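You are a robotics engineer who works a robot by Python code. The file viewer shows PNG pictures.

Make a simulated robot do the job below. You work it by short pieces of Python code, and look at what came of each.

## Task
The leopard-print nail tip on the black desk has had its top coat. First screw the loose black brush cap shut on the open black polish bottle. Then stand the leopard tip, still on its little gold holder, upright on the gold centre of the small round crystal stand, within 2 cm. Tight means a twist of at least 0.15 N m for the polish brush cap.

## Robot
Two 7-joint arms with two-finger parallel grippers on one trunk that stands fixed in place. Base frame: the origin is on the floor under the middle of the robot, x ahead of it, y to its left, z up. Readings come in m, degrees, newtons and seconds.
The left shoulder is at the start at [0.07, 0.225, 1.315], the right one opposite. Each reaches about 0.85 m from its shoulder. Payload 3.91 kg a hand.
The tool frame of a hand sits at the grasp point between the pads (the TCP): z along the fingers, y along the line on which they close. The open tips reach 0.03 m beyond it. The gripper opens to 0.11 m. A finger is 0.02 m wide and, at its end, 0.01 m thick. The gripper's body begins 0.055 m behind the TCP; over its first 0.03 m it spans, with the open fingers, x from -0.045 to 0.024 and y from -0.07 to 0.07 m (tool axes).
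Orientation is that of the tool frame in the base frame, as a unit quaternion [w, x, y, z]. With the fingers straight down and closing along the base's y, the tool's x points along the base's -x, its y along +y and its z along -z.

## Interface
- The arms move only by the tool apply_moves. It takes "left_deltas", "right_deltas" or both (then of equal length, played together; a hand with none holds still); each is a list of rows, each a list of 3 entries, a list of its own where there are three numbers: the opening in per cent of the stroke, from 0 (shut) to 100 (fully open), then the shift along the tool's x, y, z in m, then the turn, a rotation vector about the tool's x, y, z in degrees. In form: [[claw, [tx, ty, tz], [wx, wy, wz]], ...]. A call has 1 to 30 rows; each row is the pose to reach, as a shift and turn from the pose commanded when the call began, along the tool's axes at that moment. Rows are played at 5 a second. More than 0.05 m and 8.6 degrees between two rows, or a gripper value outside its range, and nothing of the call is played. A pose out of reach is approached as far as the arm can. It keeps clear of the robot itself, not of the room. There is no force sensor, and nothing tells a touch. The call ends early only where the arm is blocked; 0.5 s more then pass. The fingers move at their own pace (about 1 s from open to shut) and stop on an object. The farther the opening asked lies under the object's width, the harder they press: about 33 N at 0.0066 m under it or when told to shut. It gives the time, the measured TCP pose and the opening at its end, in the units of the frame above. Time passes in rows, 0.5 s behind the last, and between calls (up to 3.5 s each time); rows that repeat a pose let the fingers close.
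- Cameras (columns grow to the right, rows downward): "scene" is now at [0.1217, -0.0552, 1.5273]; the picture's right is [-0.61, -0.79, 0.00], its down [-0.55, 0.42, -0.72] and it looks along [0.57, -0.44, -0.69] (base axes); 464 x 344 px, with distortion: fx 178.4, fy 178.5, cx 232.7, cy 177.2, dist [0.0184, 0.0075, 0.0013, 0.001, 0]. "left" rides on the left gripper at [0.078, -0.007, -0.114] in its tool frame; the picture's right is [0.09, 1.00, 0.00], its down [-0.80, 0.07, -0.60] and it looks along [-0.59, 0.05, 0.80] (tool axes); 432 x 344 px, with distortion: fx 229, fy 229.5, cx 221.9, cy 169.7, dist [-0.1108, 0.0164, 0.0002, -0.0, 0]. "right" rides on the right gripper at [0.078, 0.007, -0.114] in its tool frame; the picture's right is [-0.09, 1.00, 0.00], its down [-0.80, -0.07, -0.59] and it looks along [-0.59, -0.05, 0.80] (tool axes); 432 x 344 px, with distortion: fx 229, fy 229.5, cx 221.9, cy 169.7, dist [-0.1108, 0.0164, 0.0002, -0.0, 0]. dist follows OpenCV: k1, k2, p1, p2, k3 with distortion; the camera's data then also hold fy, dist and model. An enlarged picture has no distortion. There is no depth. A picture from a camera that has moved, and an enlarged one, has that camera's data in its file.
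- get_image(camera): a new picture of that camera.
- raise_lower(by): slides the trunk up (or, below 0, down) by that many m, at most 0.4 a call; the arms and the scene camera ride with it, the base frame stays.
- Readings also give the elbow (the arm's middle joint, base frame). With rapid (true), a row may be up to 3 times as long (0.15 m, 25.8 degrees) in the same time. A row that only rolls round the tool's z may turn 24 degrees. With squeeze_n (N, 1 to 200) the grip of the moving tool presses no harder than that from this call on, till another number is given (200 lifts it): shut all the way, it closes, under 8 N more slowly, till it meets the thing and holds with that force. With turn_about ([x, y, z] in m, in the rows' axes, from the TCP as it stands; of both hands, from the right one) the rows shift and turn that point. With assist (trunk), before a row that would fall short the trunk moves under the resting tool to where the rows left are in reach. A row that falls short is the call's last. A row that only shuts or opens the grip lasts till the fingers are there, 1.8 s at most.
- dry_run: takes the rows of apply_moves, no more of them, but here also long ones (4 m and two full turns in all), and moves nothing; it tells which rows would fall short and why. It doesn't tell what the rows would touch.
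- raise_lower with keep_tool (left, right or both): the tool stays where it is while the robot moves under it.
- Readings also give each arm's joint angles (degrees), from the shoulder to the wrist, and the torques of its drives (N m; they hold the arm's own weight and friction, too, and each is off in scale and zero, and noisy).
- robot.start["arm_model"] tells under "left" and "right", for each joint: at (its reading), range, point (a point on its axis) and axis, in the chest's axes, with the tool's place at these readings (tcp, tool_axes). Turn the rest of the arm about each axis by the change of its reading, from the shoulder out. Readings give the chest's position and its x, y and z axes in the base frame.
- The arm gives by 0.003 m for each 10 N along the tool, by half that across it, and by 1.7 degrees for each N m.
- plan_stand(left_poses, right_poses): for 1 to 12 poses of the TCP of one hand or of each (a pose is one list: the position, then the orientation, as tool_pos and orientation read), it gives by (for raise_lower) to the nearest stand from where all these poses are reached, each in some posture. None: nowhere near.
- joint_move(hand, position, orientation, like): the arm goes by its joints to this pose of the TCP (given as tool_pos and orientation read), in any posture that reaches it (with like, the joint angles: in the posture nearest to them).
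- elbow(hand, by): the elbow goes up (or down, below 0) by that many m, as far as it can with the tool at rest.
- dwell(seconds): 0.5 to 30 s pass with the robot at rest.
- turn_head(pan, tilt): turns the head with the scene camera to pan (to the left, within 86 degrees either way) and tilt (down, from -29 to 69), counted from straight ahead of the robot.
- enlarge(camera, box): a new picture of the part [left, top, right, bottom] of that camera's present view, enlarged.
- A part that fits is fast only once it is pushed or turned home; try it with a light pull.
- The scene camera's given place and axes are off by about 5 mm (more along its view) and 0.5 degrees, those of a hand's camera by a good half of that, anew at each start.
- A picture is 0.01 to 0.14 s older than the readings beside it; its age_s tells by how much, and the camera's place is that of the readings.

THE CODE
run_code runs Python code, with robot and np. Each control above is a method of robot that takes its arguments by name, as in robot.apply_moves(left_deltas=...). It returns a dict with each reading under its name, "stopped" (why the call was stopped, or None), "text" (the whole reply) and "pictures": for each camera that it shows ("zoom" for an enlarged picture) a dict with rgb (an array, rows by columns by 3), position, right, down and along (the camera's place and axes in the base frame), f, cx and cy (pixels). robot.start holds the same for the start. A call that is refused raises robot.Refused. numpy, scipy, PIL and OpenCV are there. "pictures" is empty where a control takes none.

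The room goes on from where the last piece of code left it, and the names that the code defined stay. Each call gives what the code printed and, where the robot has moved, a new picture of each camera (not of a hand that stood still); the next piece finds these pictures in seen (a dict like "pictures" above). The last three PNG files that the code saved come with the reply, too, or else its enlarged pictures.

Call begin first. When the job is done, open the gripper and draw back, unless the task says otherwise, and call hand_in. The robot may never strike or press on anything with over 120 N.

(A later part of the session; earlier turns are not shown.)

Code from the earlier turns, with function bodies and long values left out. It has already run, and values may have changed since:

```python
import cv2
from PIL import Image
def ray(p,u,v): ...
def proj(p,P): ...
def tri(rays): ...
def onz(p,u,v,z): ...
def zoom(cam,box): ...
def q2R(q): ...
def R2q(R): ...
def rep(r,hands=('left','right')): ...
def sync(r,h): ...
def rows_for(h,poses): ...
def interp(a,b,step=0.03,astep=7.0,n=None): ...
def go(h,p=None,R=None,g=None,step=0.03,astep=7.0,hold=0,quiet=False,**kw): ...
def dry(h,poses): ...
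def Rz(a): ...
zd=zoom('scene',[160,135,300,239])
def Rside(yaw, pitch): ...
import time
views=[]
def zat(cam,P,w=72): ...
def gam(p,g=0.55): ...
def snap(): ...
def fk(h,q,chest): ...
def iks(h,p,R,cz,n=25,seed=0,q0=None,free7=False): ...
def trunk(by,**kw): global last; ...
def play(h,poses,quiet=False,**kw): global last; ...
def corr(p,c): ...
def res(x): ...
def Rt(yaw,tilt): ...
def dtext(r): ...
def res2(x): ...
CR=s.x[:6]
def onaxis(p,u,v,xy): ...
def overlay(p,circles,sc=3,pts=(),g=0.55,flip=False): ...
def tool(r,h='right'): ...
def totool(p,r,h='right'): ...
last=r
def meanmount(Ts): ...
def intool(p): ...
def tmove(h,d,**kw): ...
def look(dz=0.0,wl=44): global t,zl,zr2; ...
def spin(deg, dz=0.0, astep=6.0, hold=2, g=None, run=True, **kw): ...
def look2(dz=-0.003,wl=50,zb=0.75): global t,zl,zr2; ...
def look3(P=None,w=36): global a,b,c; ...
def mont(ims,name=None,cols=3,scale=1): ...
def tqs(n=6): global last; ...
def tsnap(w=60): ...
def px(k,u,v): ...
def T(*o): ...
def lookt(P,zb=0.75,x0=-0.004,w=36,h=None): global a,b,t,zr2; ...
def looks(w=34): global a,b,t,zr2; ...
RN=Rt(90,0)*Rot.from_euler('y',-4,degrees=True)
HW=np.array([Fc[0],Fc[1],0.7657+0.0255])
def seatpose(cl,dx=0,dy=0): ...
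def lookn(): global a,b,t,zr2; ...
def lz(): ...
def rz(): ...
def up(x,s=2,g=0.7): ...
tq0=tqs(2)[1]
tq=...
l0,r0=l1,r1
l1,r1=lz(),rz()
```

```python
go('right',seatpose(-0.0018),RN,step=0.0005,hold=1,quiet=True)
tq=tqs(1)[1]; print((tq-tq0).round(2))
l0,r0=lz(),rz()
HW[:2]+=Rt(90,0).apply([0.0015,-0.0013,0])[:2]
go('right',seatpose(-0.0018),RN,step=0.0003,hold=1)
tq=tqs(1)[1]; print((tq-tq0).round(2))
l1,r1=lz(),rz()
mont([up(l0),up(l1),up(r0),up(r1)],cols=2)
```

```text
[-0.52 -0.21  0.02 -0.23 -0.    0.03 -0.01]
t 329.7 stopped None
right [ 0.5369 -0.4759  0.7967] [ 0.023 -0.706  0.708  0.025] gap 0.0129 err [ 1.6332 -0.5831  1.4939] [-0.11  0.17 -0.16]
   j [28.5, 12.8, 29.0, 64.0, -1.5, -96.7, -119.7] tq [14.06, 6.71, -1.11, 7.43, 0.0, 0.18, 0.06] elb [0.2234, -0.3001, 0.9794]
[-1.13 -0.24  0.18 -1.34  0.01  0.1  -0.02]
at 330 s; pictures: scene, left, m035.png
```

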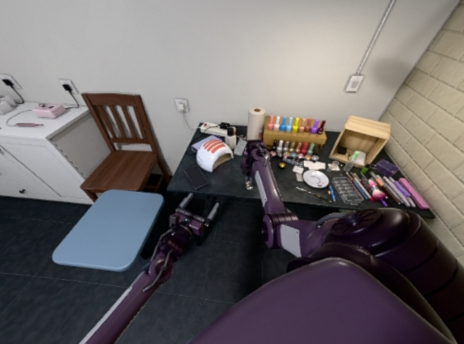

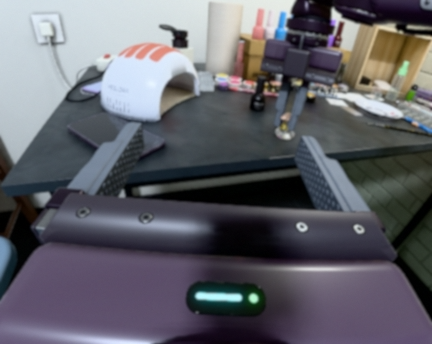

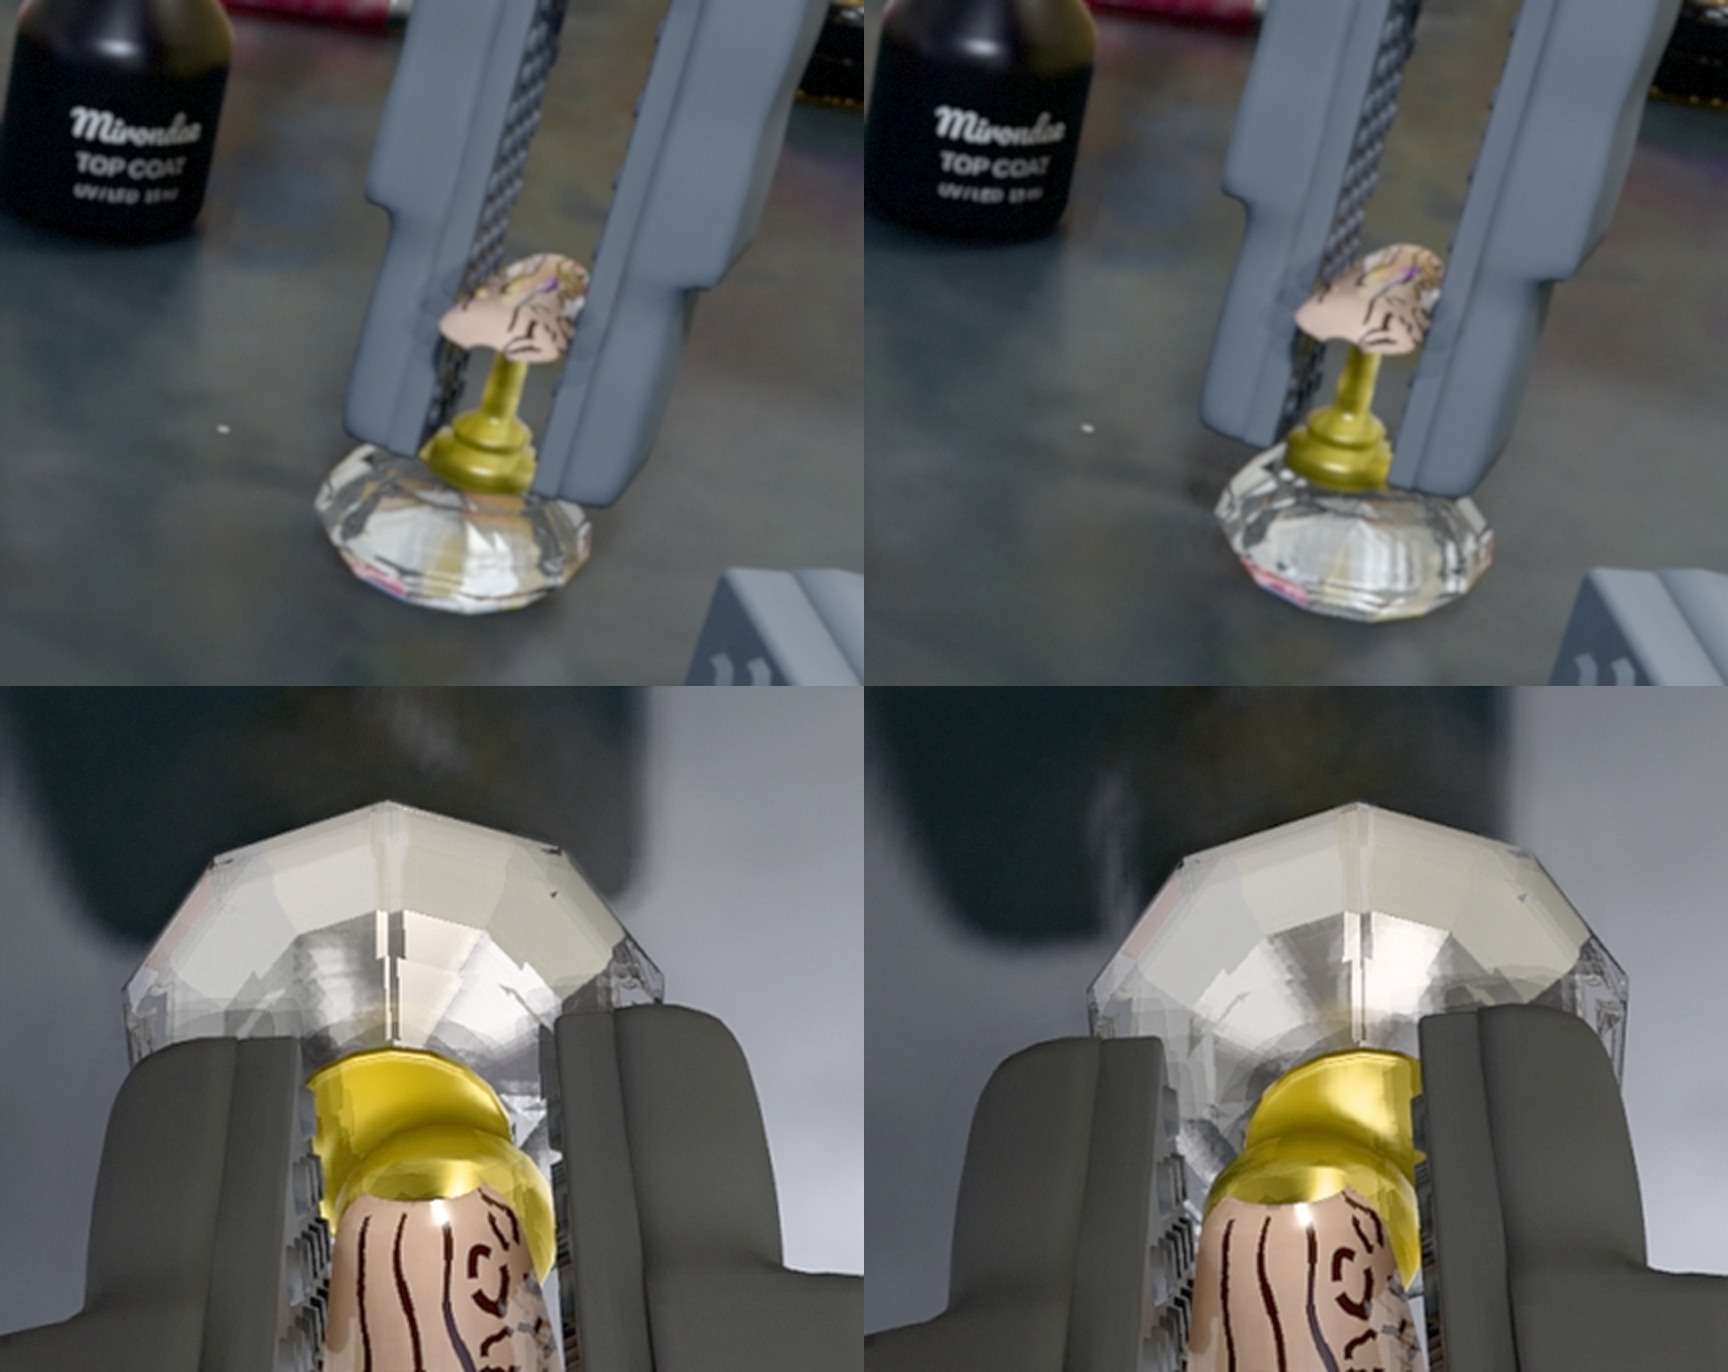

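```python
go('right',seatpose(0.0032),RN,step=0.0006,hold=2)
l0,r0=l1,r1
l1,r1=lz(),rz()
mont([up(l0),up(l1),up(r0),up(r1)],cols=2)
```

```text
t 332.5 stopped None
right [ 0.5357 -0.4764  0.7997] [ 0.023 -0.706  0.707  0.024] gap 0.0129 err [ 0.4332 -1.0831 -0.5061] [-0.19  0.08 -0.08]
   j [28.4, 12.7, 29.0, 64.9, -1.6, -97.4, -119.6] tq [15.29, 7.0, -1.09, 8.52, 0.01, -0.06, 0.07] elb [0.2234, -0.3001, 0.9794]
at 333 s; pictures: scene, right, left, m036.png
```

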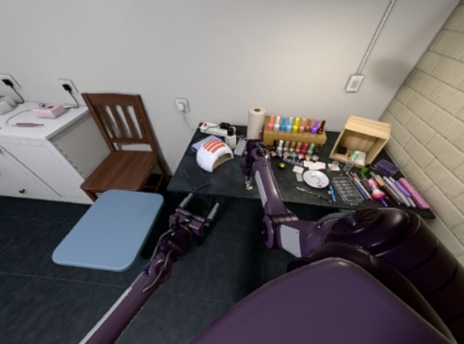

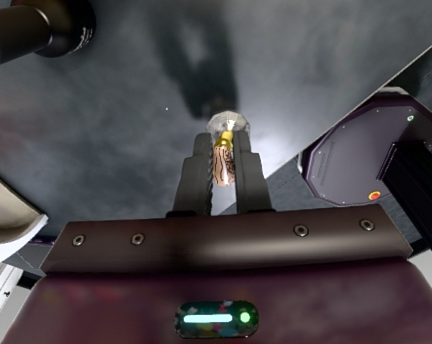

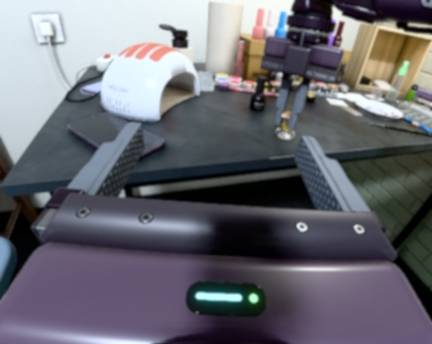

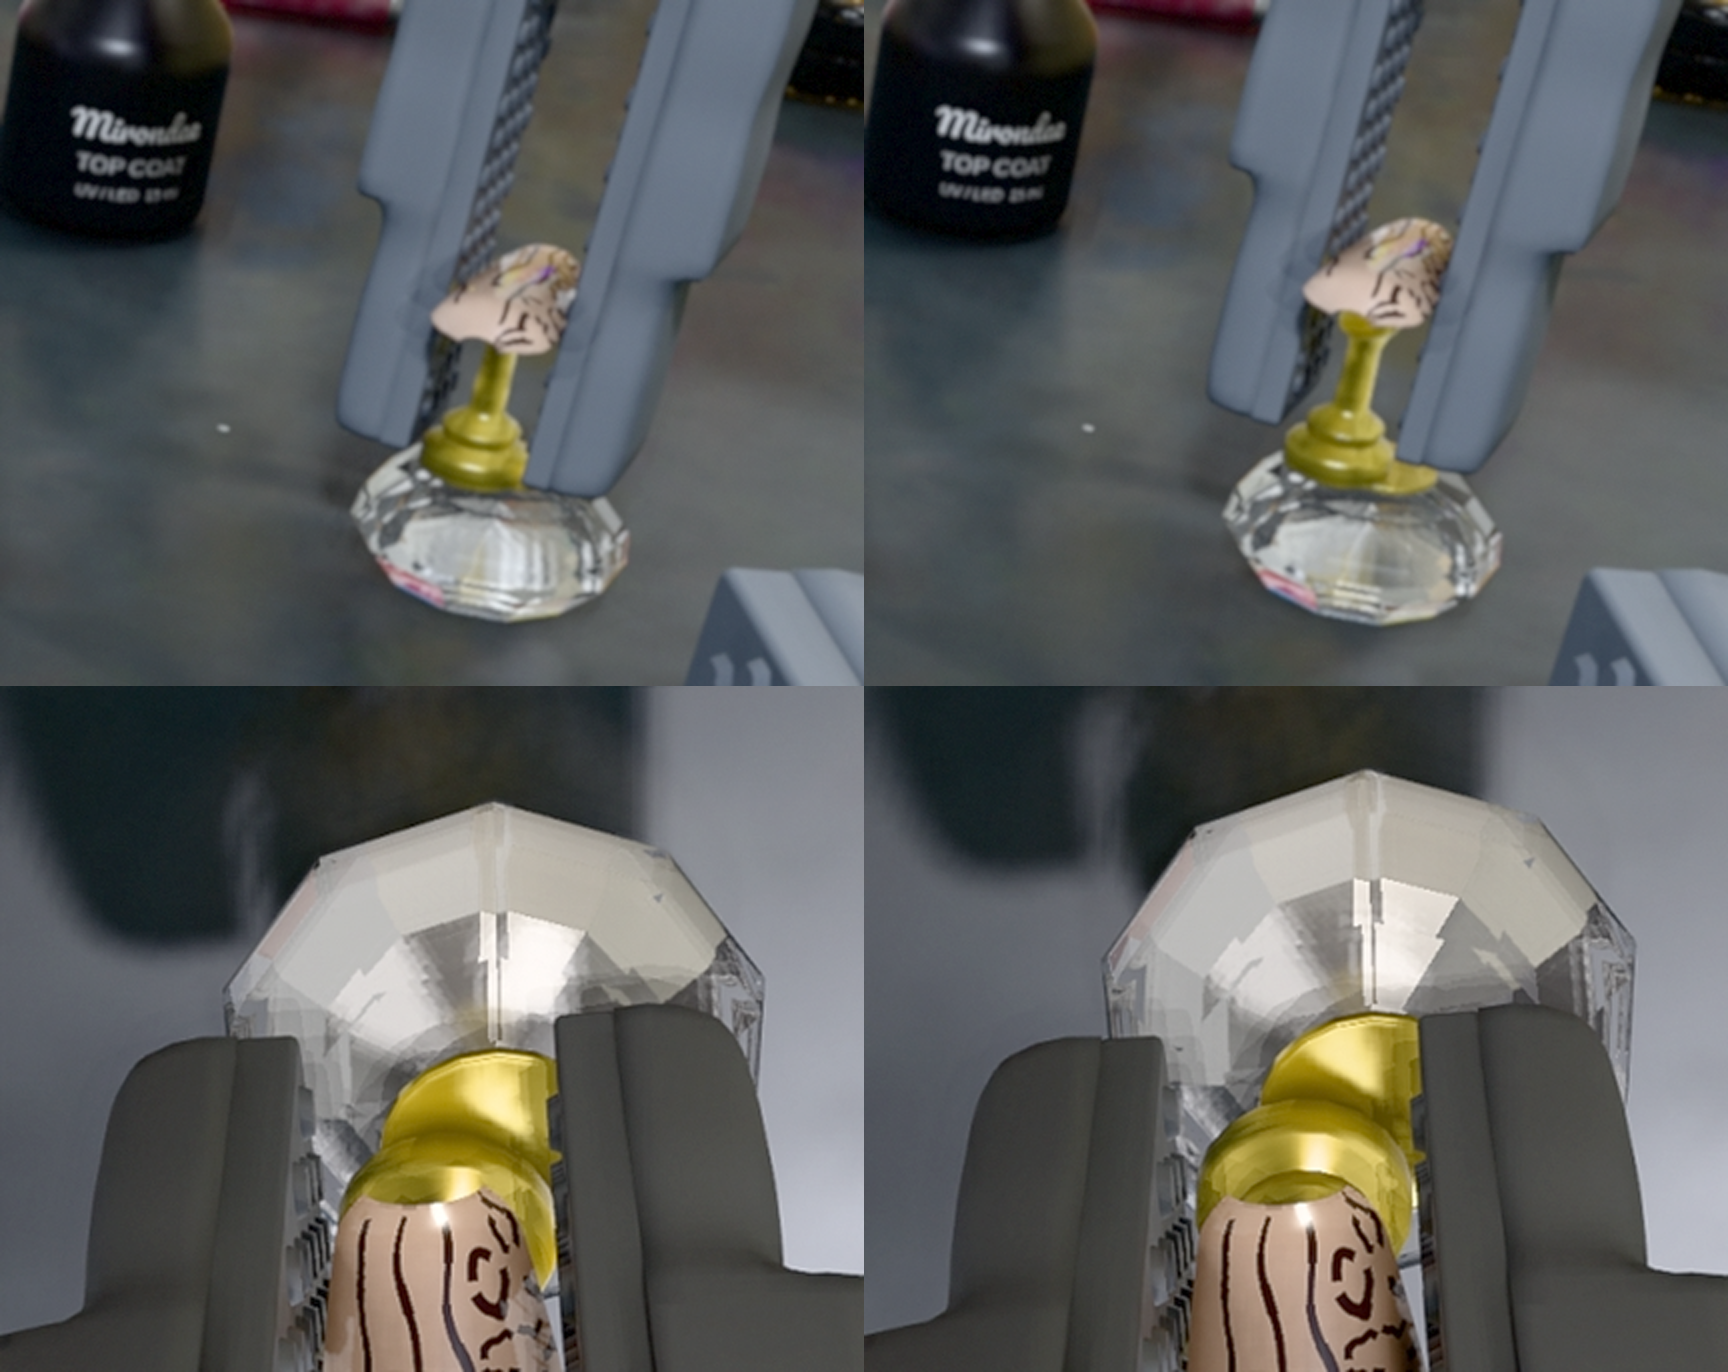

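```python
go('right',g=0,hold=2,squeeze_n=6)
HW[:2]+=Rt(90,0).apply([-0.0016,-0.0003,0])[:2]
go('right',seatpose(0.0032),RN,step=0.0005,hold=1,quiet=True)
go('right',seatpose(0.0016),RN,step=0.0005,hold=2)
l0,r0=l1,r1
l1,r1=lz(),rz()
mont([up(l0),up(l1),up(r0),up(r1)],cols=2)
```

```text
t 333.2 stopped None
right [ 0.5361 -0.4768  0.7996] [-0.023  0.707 -0.707 -0.025] gap 0.0133 err [ 0.8332 -1.4831 -0.6061] [-0.11  0.16  0.01]
   j [28.6, 12.8, 29.0, 64.6, -1.6, -97.4, -119.6] tq [14.33, 6.72, -1.16, 8.72, 0.06, 0.0, 0.06] elb [0.2234, -0.3001, 0.9794]
t 335.6 stopped None
right [ 0.537  -0.4741  0.7983] [ 0.023 -0.706  0.707  0.025] gap 0.0133 err [ 1.4332 -0.3831 -0.3061] [-0.11  0.16 -0.08]
   j [28.4, 12.7, 28.9, 64.6, -1.6, -97.2, -119.5] tq [14.91, 6.33, -1.24, 8.47, 0.06, 0.0, 0.05] elb [0.2258, -0.2972, 0.9784]
at 336 s; pictures: scene, left, m037.png
```

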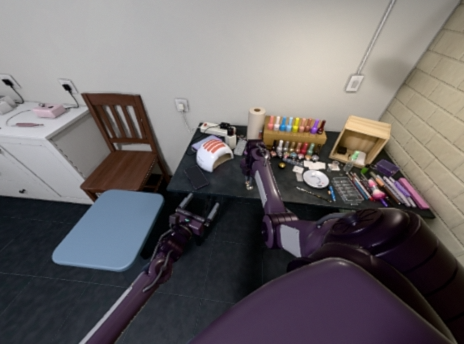

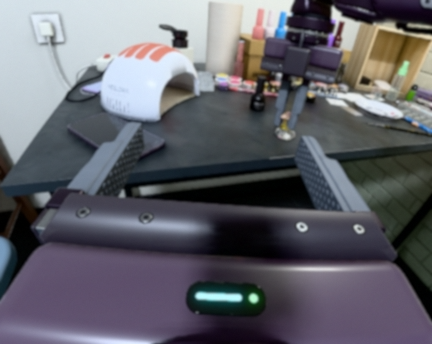

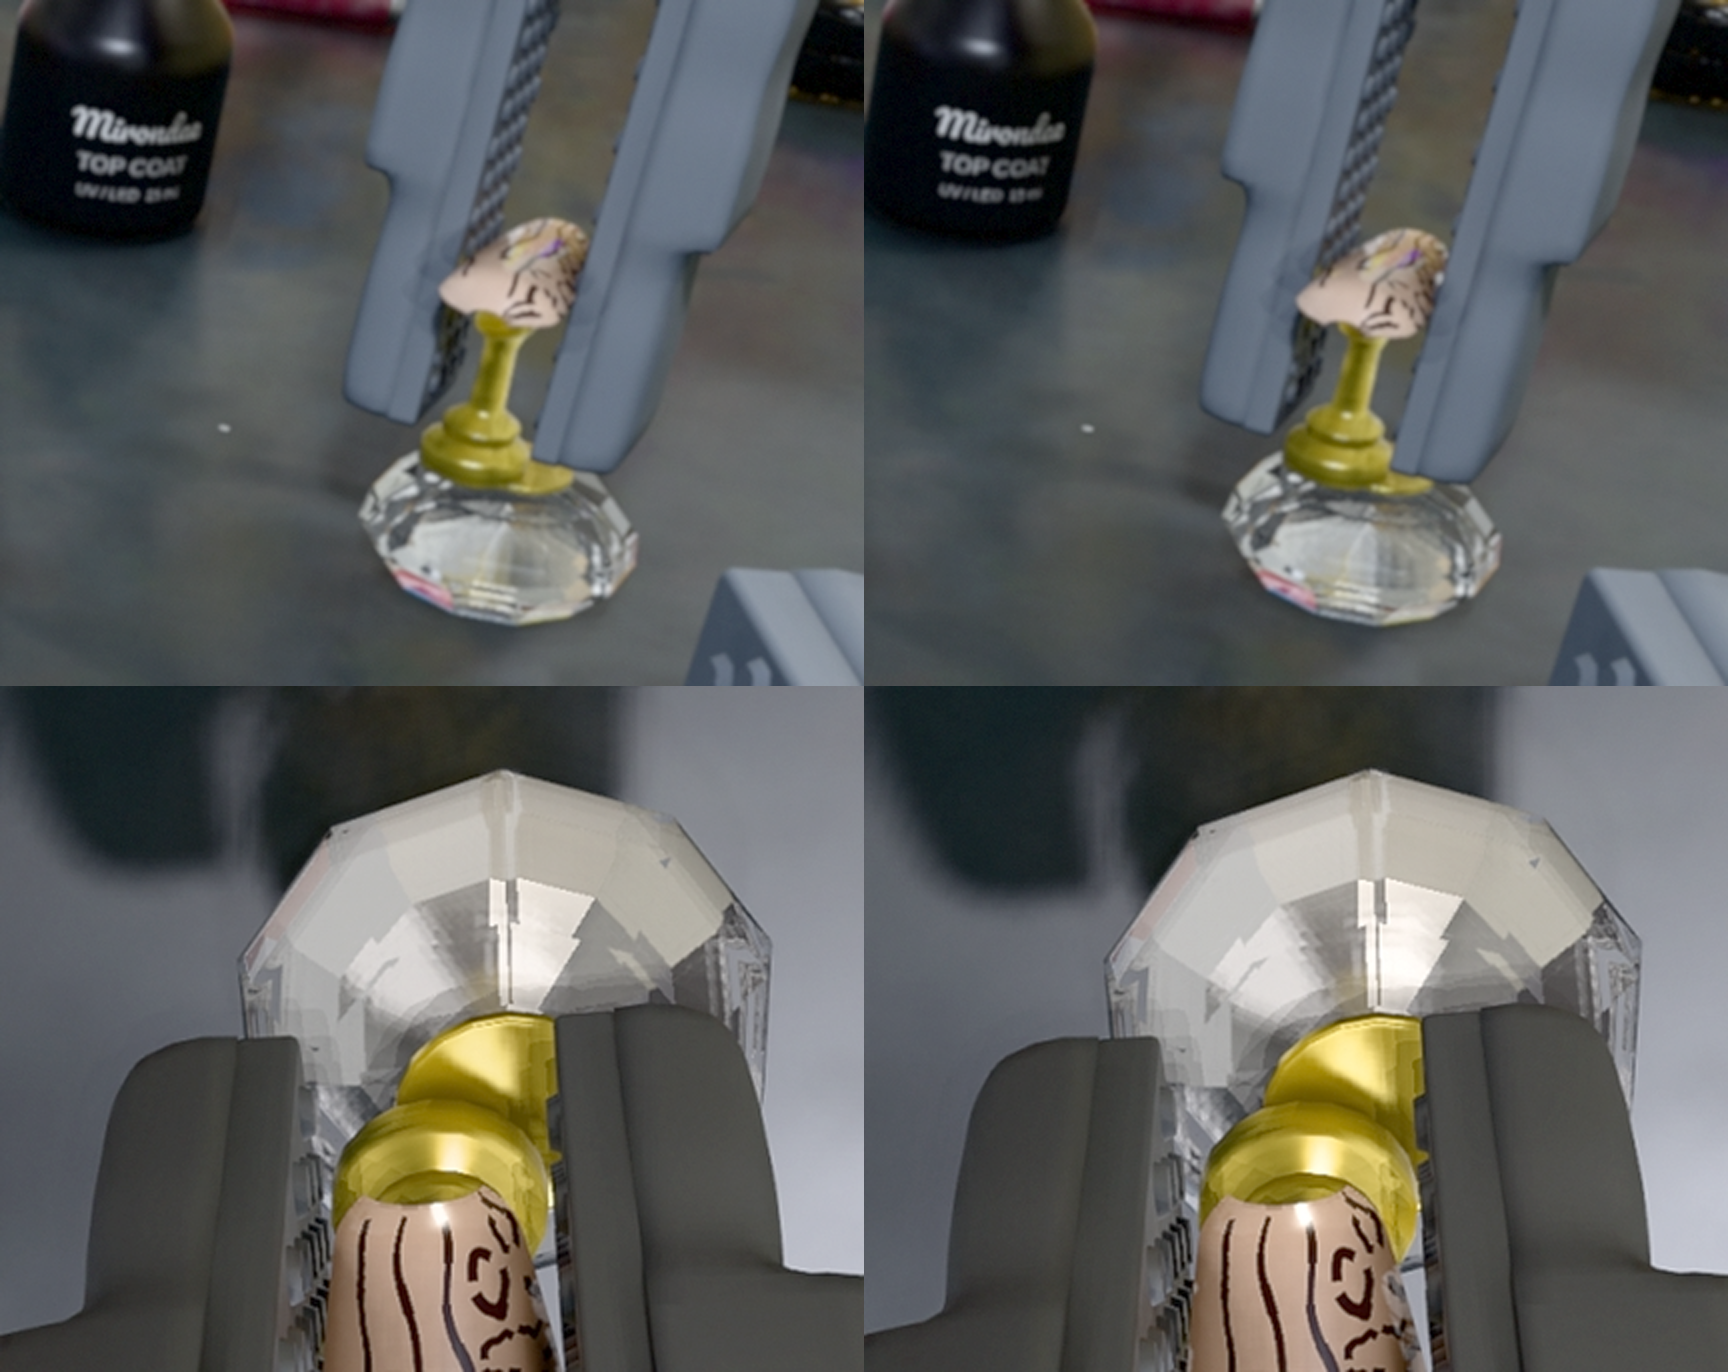

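```python
HW[:2]+=Rt(90,0).apply([-0.0003,0,0])[:2]
go('right',seatpose(0.0003),RN,step=0.0004,hold=2)
l0,r0=lz(),rz()
for sq in(15,24,33):
    r=go('right',g=0,hold=2,squeeze_n=sq,quiet=True); print(sq,r['right_finger_gap'])
l1,r1=lz(),rz()
mont([up(l0),up(l1),up(r0),up(r1)],cols=2)
```

```text
t 337.0 stopped None
right [ 0.537  -0.4736  0.7974] [ 0.023 -0.706  0.707  0.025] gap 0.0133 err [ 1.4332 -0.1831  0.0939] [-0.11  0.16 -0.08]
   j [28.5, 12.7, 28.9, 64.3, -1.6, -97.0, -119.4] tq [15.29, 6.96, -1.07, 8.29, -0.01, 0.07, 0.04] elb [0.2258, -0.2972, 0.9784]
15 0.0129
24 0.0128
33 0.0125
at 339 s; pictures: scene, m038.png
```

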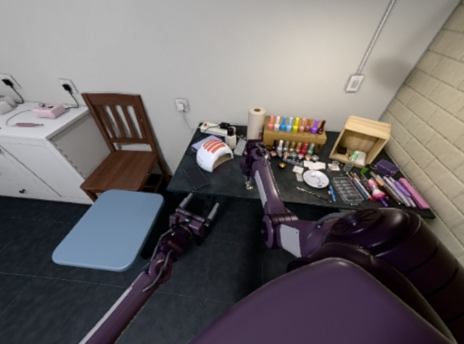

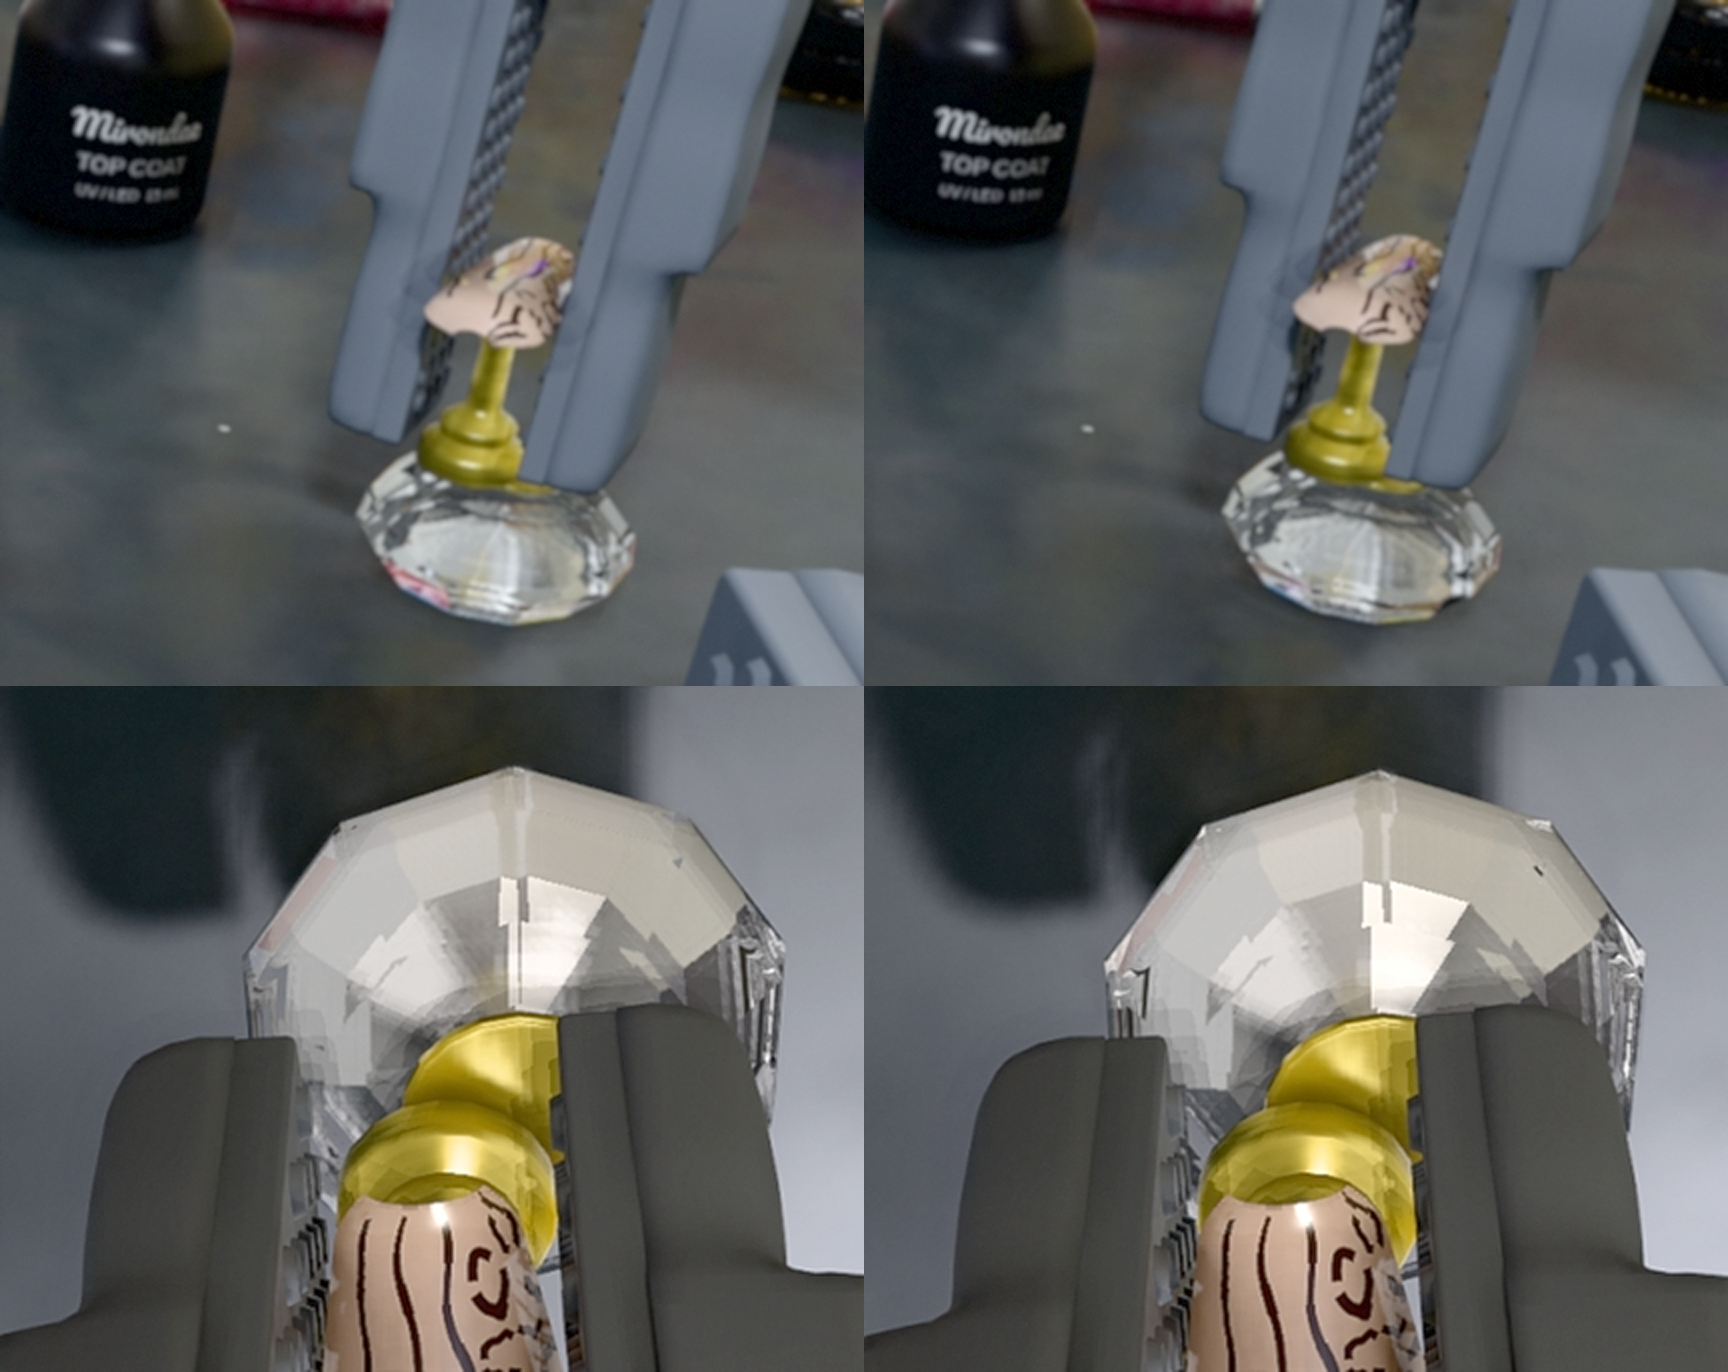

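```python
go('right',seatpose(0.0038),RN,step=0.0005,hold=2)
l0,r0=l1,r1
l1,r1=lz(),rz()
mont([up(l0),up(l1),up(r0),up(r1)],cols=2)
```

```text
t 341.4 stopped None
right [ 0.5351 -0.4738  0.801 ] [ 0.023 -0.707  0.707  0.027] gap 0.0125 err [-0.4668 -0.3831  0.1939] [0.05 0.32 0.01]
   j [28.5, 12.7, 29.0, 64.8, -1.8, -97.7, -119.4] tq [14.98, 6.37, -1.18, 8.5, 0.06, 0.01, 0.06] elb [0.2237, -0.3007, 0.9792]
at 341 s; pictures: scene, m039.png
```

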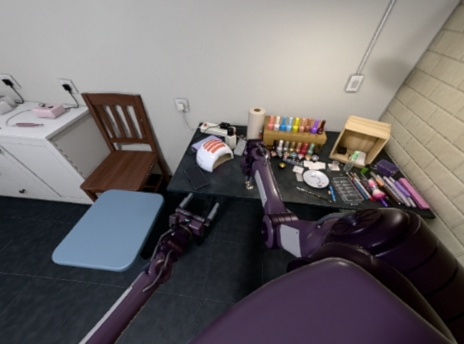

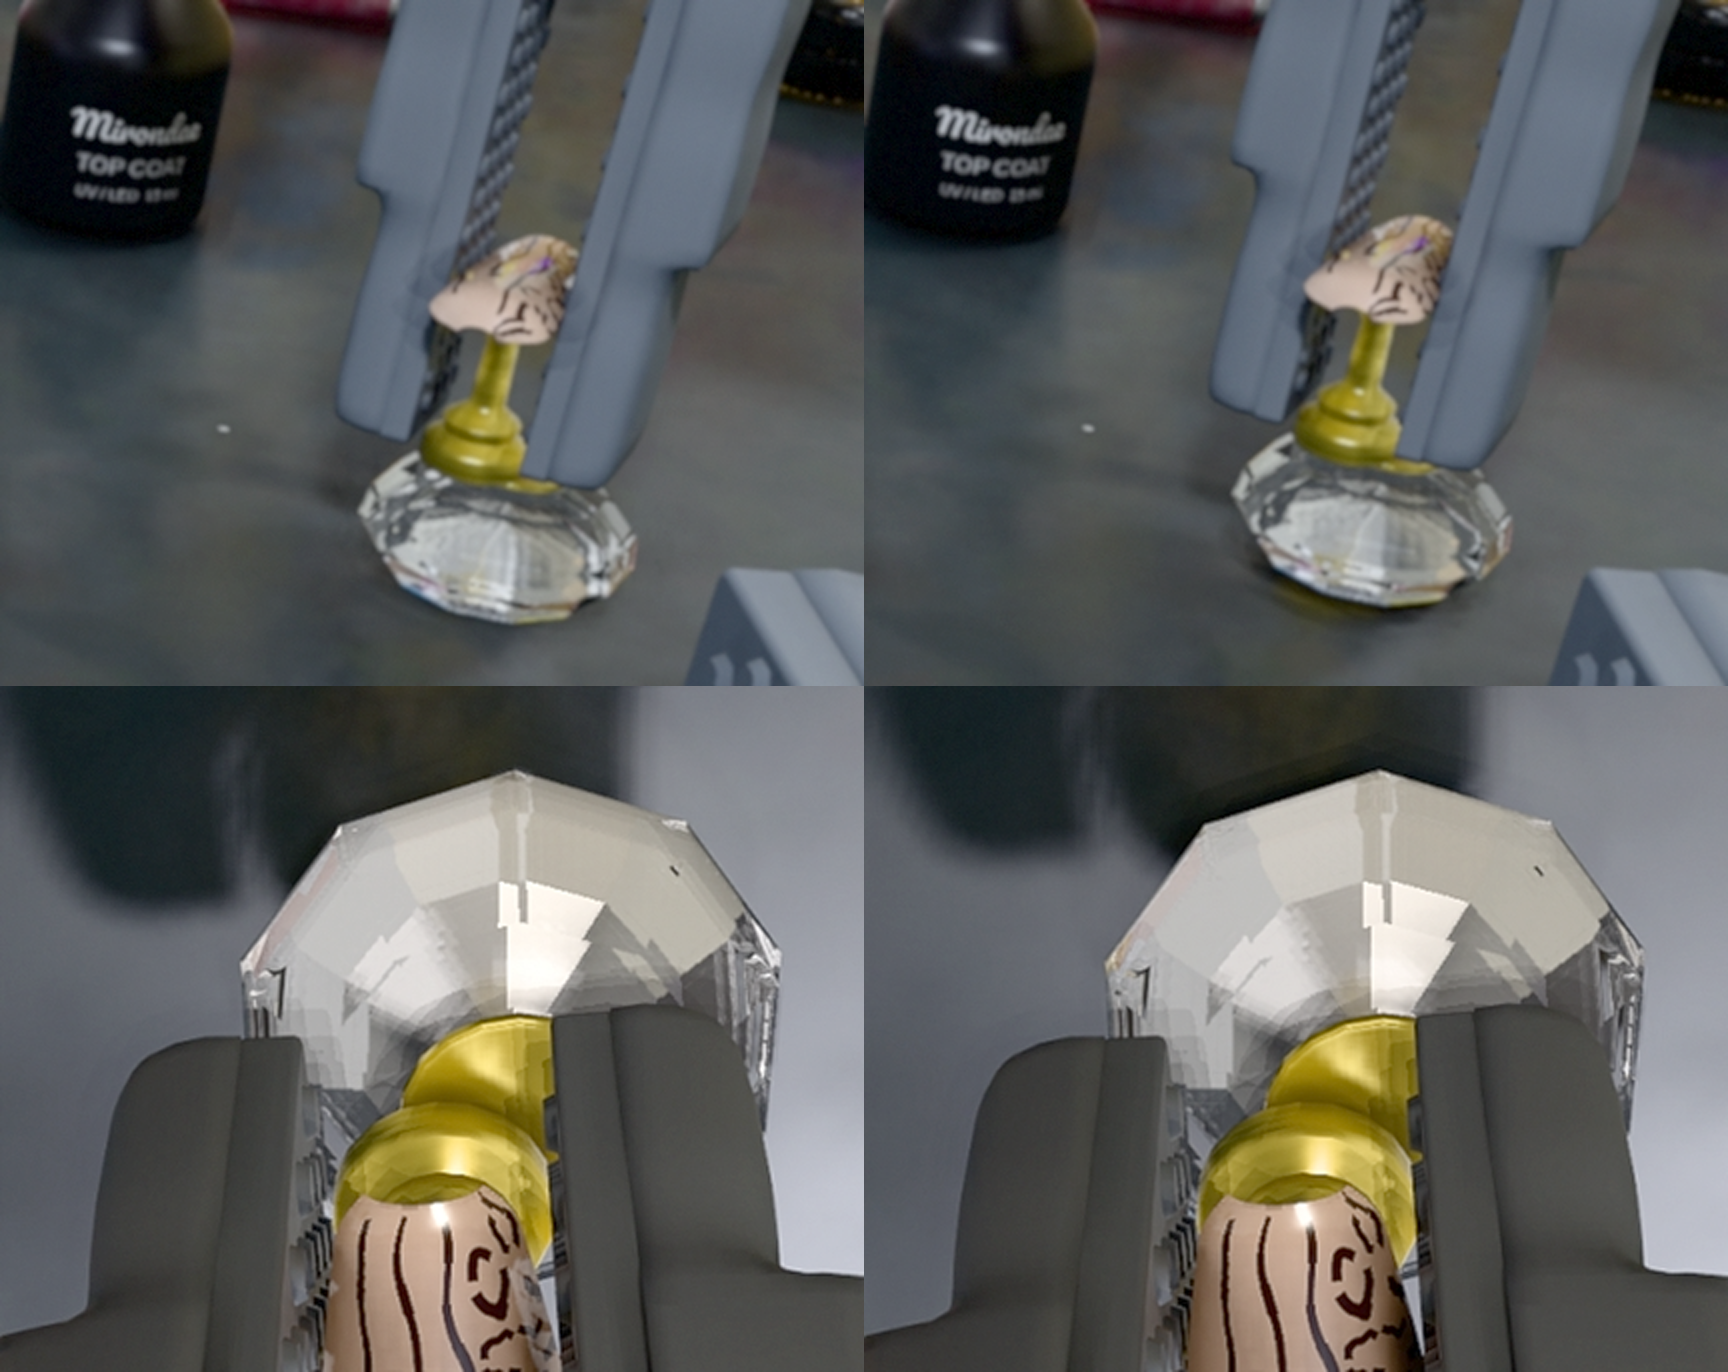

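```python
go('right',seatpose(0.0022),RN,step=0.0005,hold=2)
l0,r0=lz(),rz()
go('right',g=0,hold=4,squeeze_n=6)
l1,r1=lz(),rz()
mont([up(l0),up(l1),up(r0),up(r1)],cols=2)
```

```text
t 342.7 stopped None
right [ 0.5376 -0.4726  0.799 ] [ 0.023 -0.707  0.707  0.027] gap 0.0125 err [ 2.0332  0.8169 -0.2061] [0.05 0.32 0.01]
   j [28.8, 12.8, 28.9, 64.1, -1.8, -97.3, -119.3] tq [14.49, 6.4, -1.1, 8.9, 0.05, -0.01, 0.06] elb [0.2253, -0.3006, 0.9781]
t 343.8 stopped None
right [ 0.5373 -0.4743  0.7995] [ 0.024 -0.706  0.708  0.023] gap 0.0133 err [ 1.7332 -0.8831  0.2939] [-0.19 -0.08 -0.16]
   j [28.5, 12.6, 28.9, 64.6, -1.8, -97.2, -119.3] tq [15.12, 6.88, -1.22, 8.26, 0.03, -0.05, 0.06] elb [0.2238, -0.3017, 0.9765]
at 344 s; pictures: scene, m040.png
```

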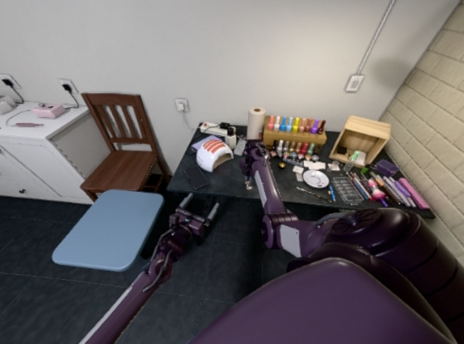

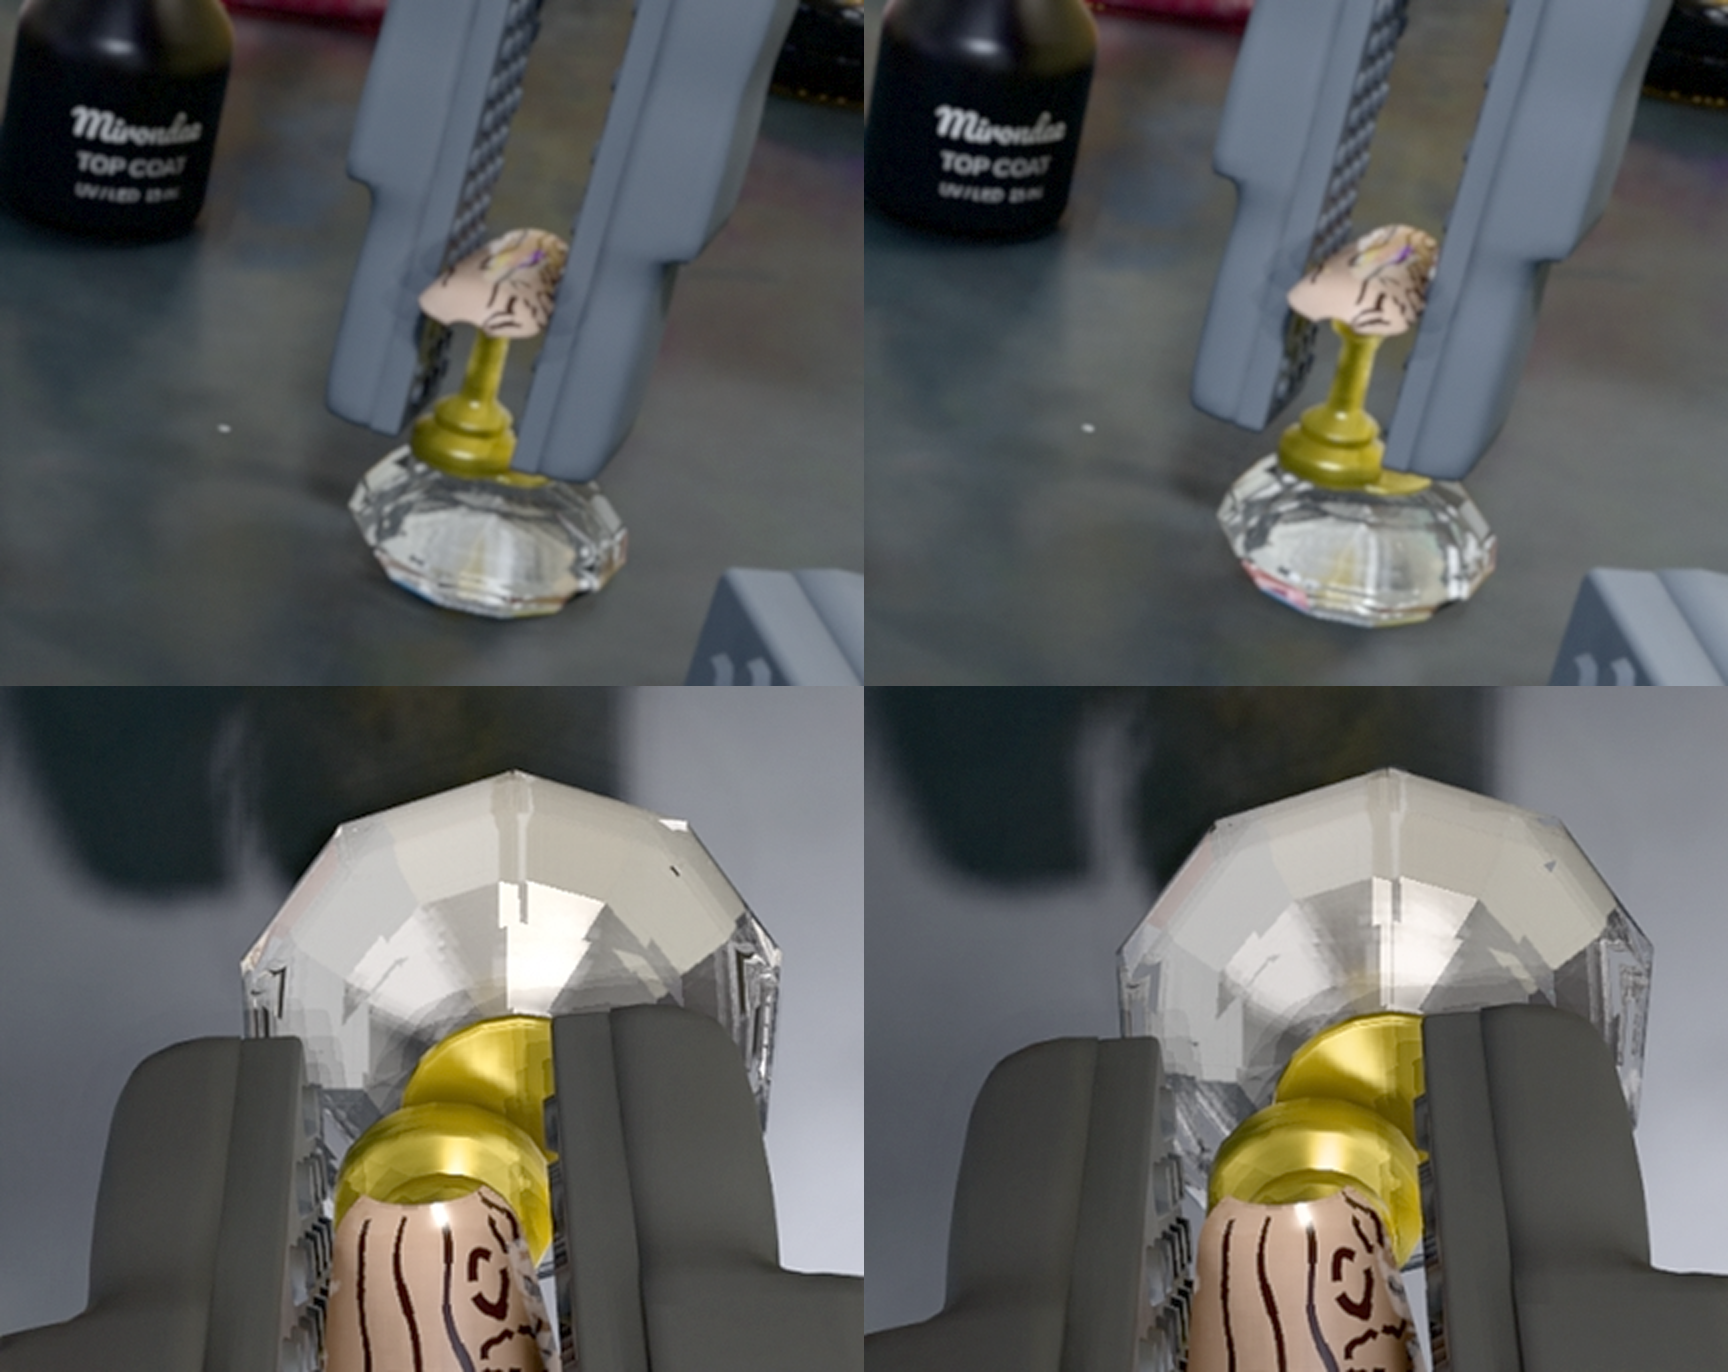

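```python
pr=robot.get_image(camera='right')['pictures']['right']
p=corr(views[2]['full'],CR)
Image.fromarray(cv2.resize(gam(p,0.7),None,fx=3,fy=3,interpolation=cv2.INTER_CUBIC)).save('v2.png')
for uv in[(385,727),(503,668),(280,542),(392,497),(535,556),(115,724),(700,790),(1390,865)]:
    print(uv,onz(zd,uv[0]/3,uv[1]/3,0.752))
t0=time.time()
for Sxy in[(0.58,-0.372),(0.605,-0.345),(0.63,-0.32)]:
  for cz in(1.05,1.09,1.13,1.17):
    out=[]
    for yaw,pit in[(-45,0),(-45,20),(-55,15)]:
        RLx=Rside(yaw,pit); P=np.array([*Sxy,0.762])-RLx.apply([0,0,0.024])
        o=iks('left',P,RLx,cz,q0=np.array([44,-7,-87,56,12,-19,-129.])); out.append(round(o[0][0]) if o else None)
    o=iks('right',np.array([*Sxy,0.80]),RN,cz,q0=np.array(last['right_joint angles']))
    print(Sxy,cz,out,(round(o[0][0]),o[0][1].round(0)) if o else None)
```

```text
(385, 727) [ 0.6873 -0.2633  0.752 ]
(503, 668) [ 0.6824 -0.3349  0.752 ]
(280, 542) [ 0.8422 -0.2815  0.752 ]
(392, 497) [ 0.8338 -0.3523  0.752 ]
(535, 556) [ 0.7409 -0.3944  0.752 ]
(115, 724) [ 0.7775 -0.1496  0.752 ]
(700, 790) [ 0.5521 -0.3726  0.752 ]
(1390, 865) [ 0.305  -0.6195  0.752 ]
(0.58, -0.372) 1.05 [None, 1, 5] None
(0.58, -0.372) 1.09 [None, None, 0] (0, array([  36.,    8.,   16.,   77.,    3., -115., -110.]))
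(0.58, -0.372) 1.13 [None, None, None] (5, array([  34.,    8.,   16.,   74.,    5., -110., -112.]))
(0.58, -0.372) 1.17 [None, None, None] (11, array([  32.,    7.,   16.,   70.,    7., -104., -114.]))
(0.605, -0.345) 1.05 [0, 6, 8] None
(0.605, -0.345) 1.09 [None, 2, 4] (2, array([  40.,    7.,   12.,   71.,    4., -113., -108.]))
(0.605, -0.345) 1.13 [None, None, None] (7, array([  37.,    7.,   12.,   68.,    6., -108., -109.]))
(0.605, -0.345) 1.17 [None, None, None] (13, array([  36.,    6.,   11.,   64.,   13., -102., -115.]))
(0.63, -0.32) 1.05 [3, 9, 11] (0, array([  47.,    6.,    9.,   67.,    4., -115., -104.]))
(0.63, -0.32) 1.09 [None, 5, 7] (5, array([  44.,    6.,    9.,   65.,    5., -110., -106.]))
(0.63, -0.32) 1.13 [None, None, None] (10, array([  42.,    6.,    9.,   62.,    9., -105., -109.]))
(0.63, -0.32) 1.17 [None, None, None] (17, array([  46.,    5.,    2.,   49.,   48.,  -98., -142.]))
at 344 s; pictures: v2.png
```

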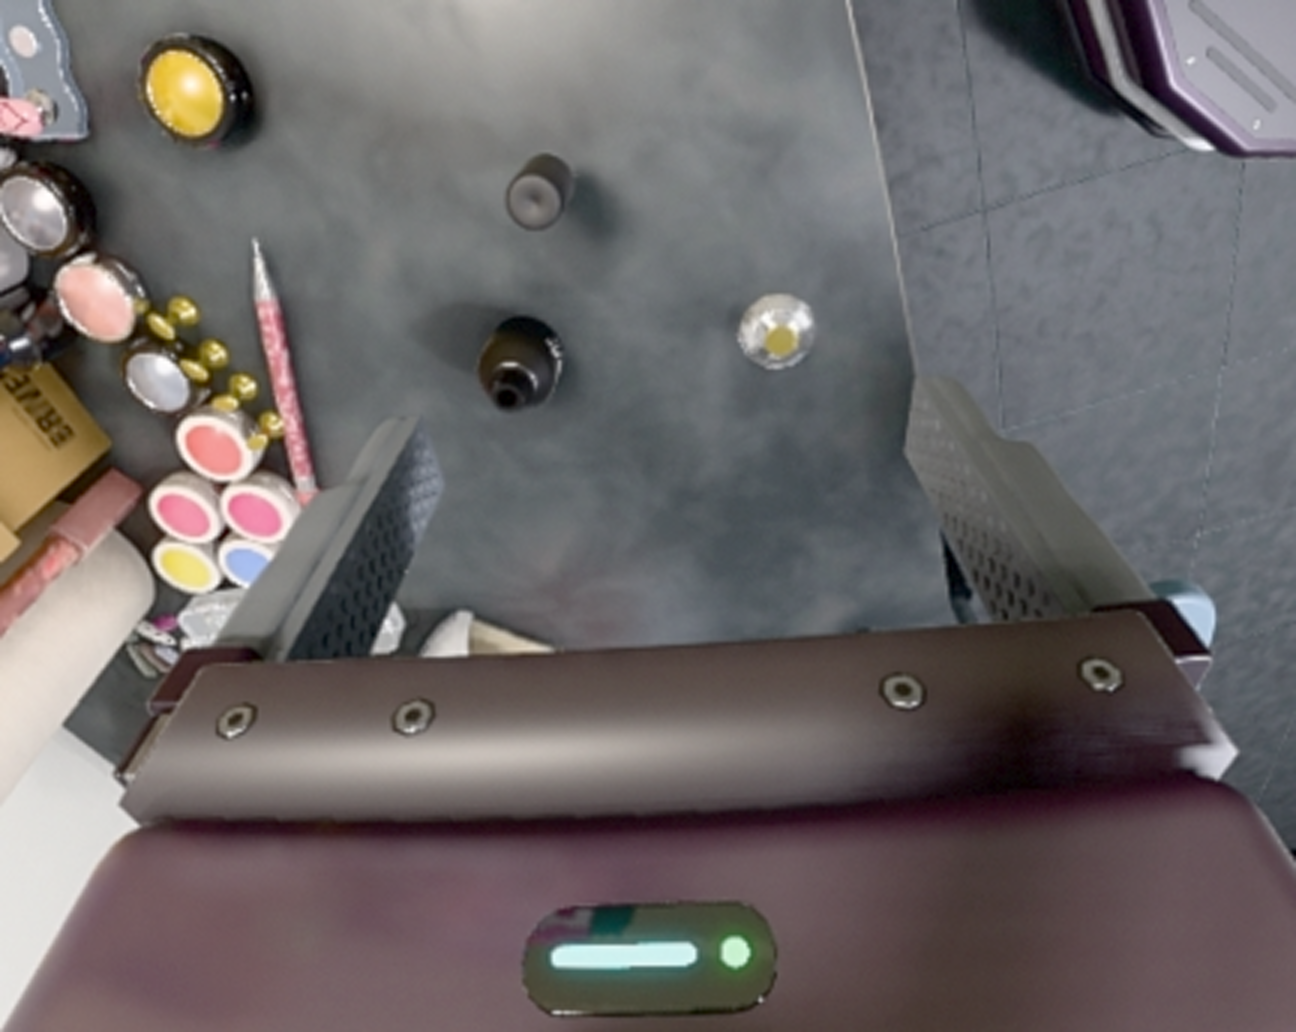

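```python
HW[:2]+=Rt(90,0).apply([0,0.0004,0])[:2]
go('right',seatpose(0.0003),RN,step=0.0004,hold=2,quiet=True)
go('right',g=0,hold=2,squeeze_n=15,quiet=True)
go('right',g=0,hold=2,squeeze_n=200)
tq0=tqs(2)[1]
l0,r0=lz(),rz()
for cl in(-0.0007,-0.0014,-0.002):
    go('right',seatpose(cl),RN,step=0.0004,hold=1,quiet=True)
    tq=tqs(1)[1]; print(cl,last['right_tool_pos'],(tq-tq0).round(2))
    if (tq-tq0)[0]+(tq-tq0)[3]<-0.8: break
CL=cl
l1,r1=lz(),rz()
mont([up(l0),up(l1),up(r0),up(r1)],cols=2)
```

```text
t 346.9 stopped None
right [ 0.5359 -0.4746  0.7971] [ 0.024 -0.706  0.707  0.025] gap 0.0127 err [ 0.7332 -1.1831 -0.2061] [-0.03  0.08 -0.08]
   j [28.3, 12.6, 29.1, 64.6, -1.9, -97.1, -119.3] tq [14.74, 6.47, -1.29, 8.41, 0.04, -0.02, 0.08] elb [0.2231, -0.3034, 0.978]
-0.0007 [0.5348, -0.4749, 0.7962] [-1.22 -0.46 -0.02 -0.54  0.08  0.02  0.02]
at 349 s; pictures: scene, left, m041.png
```

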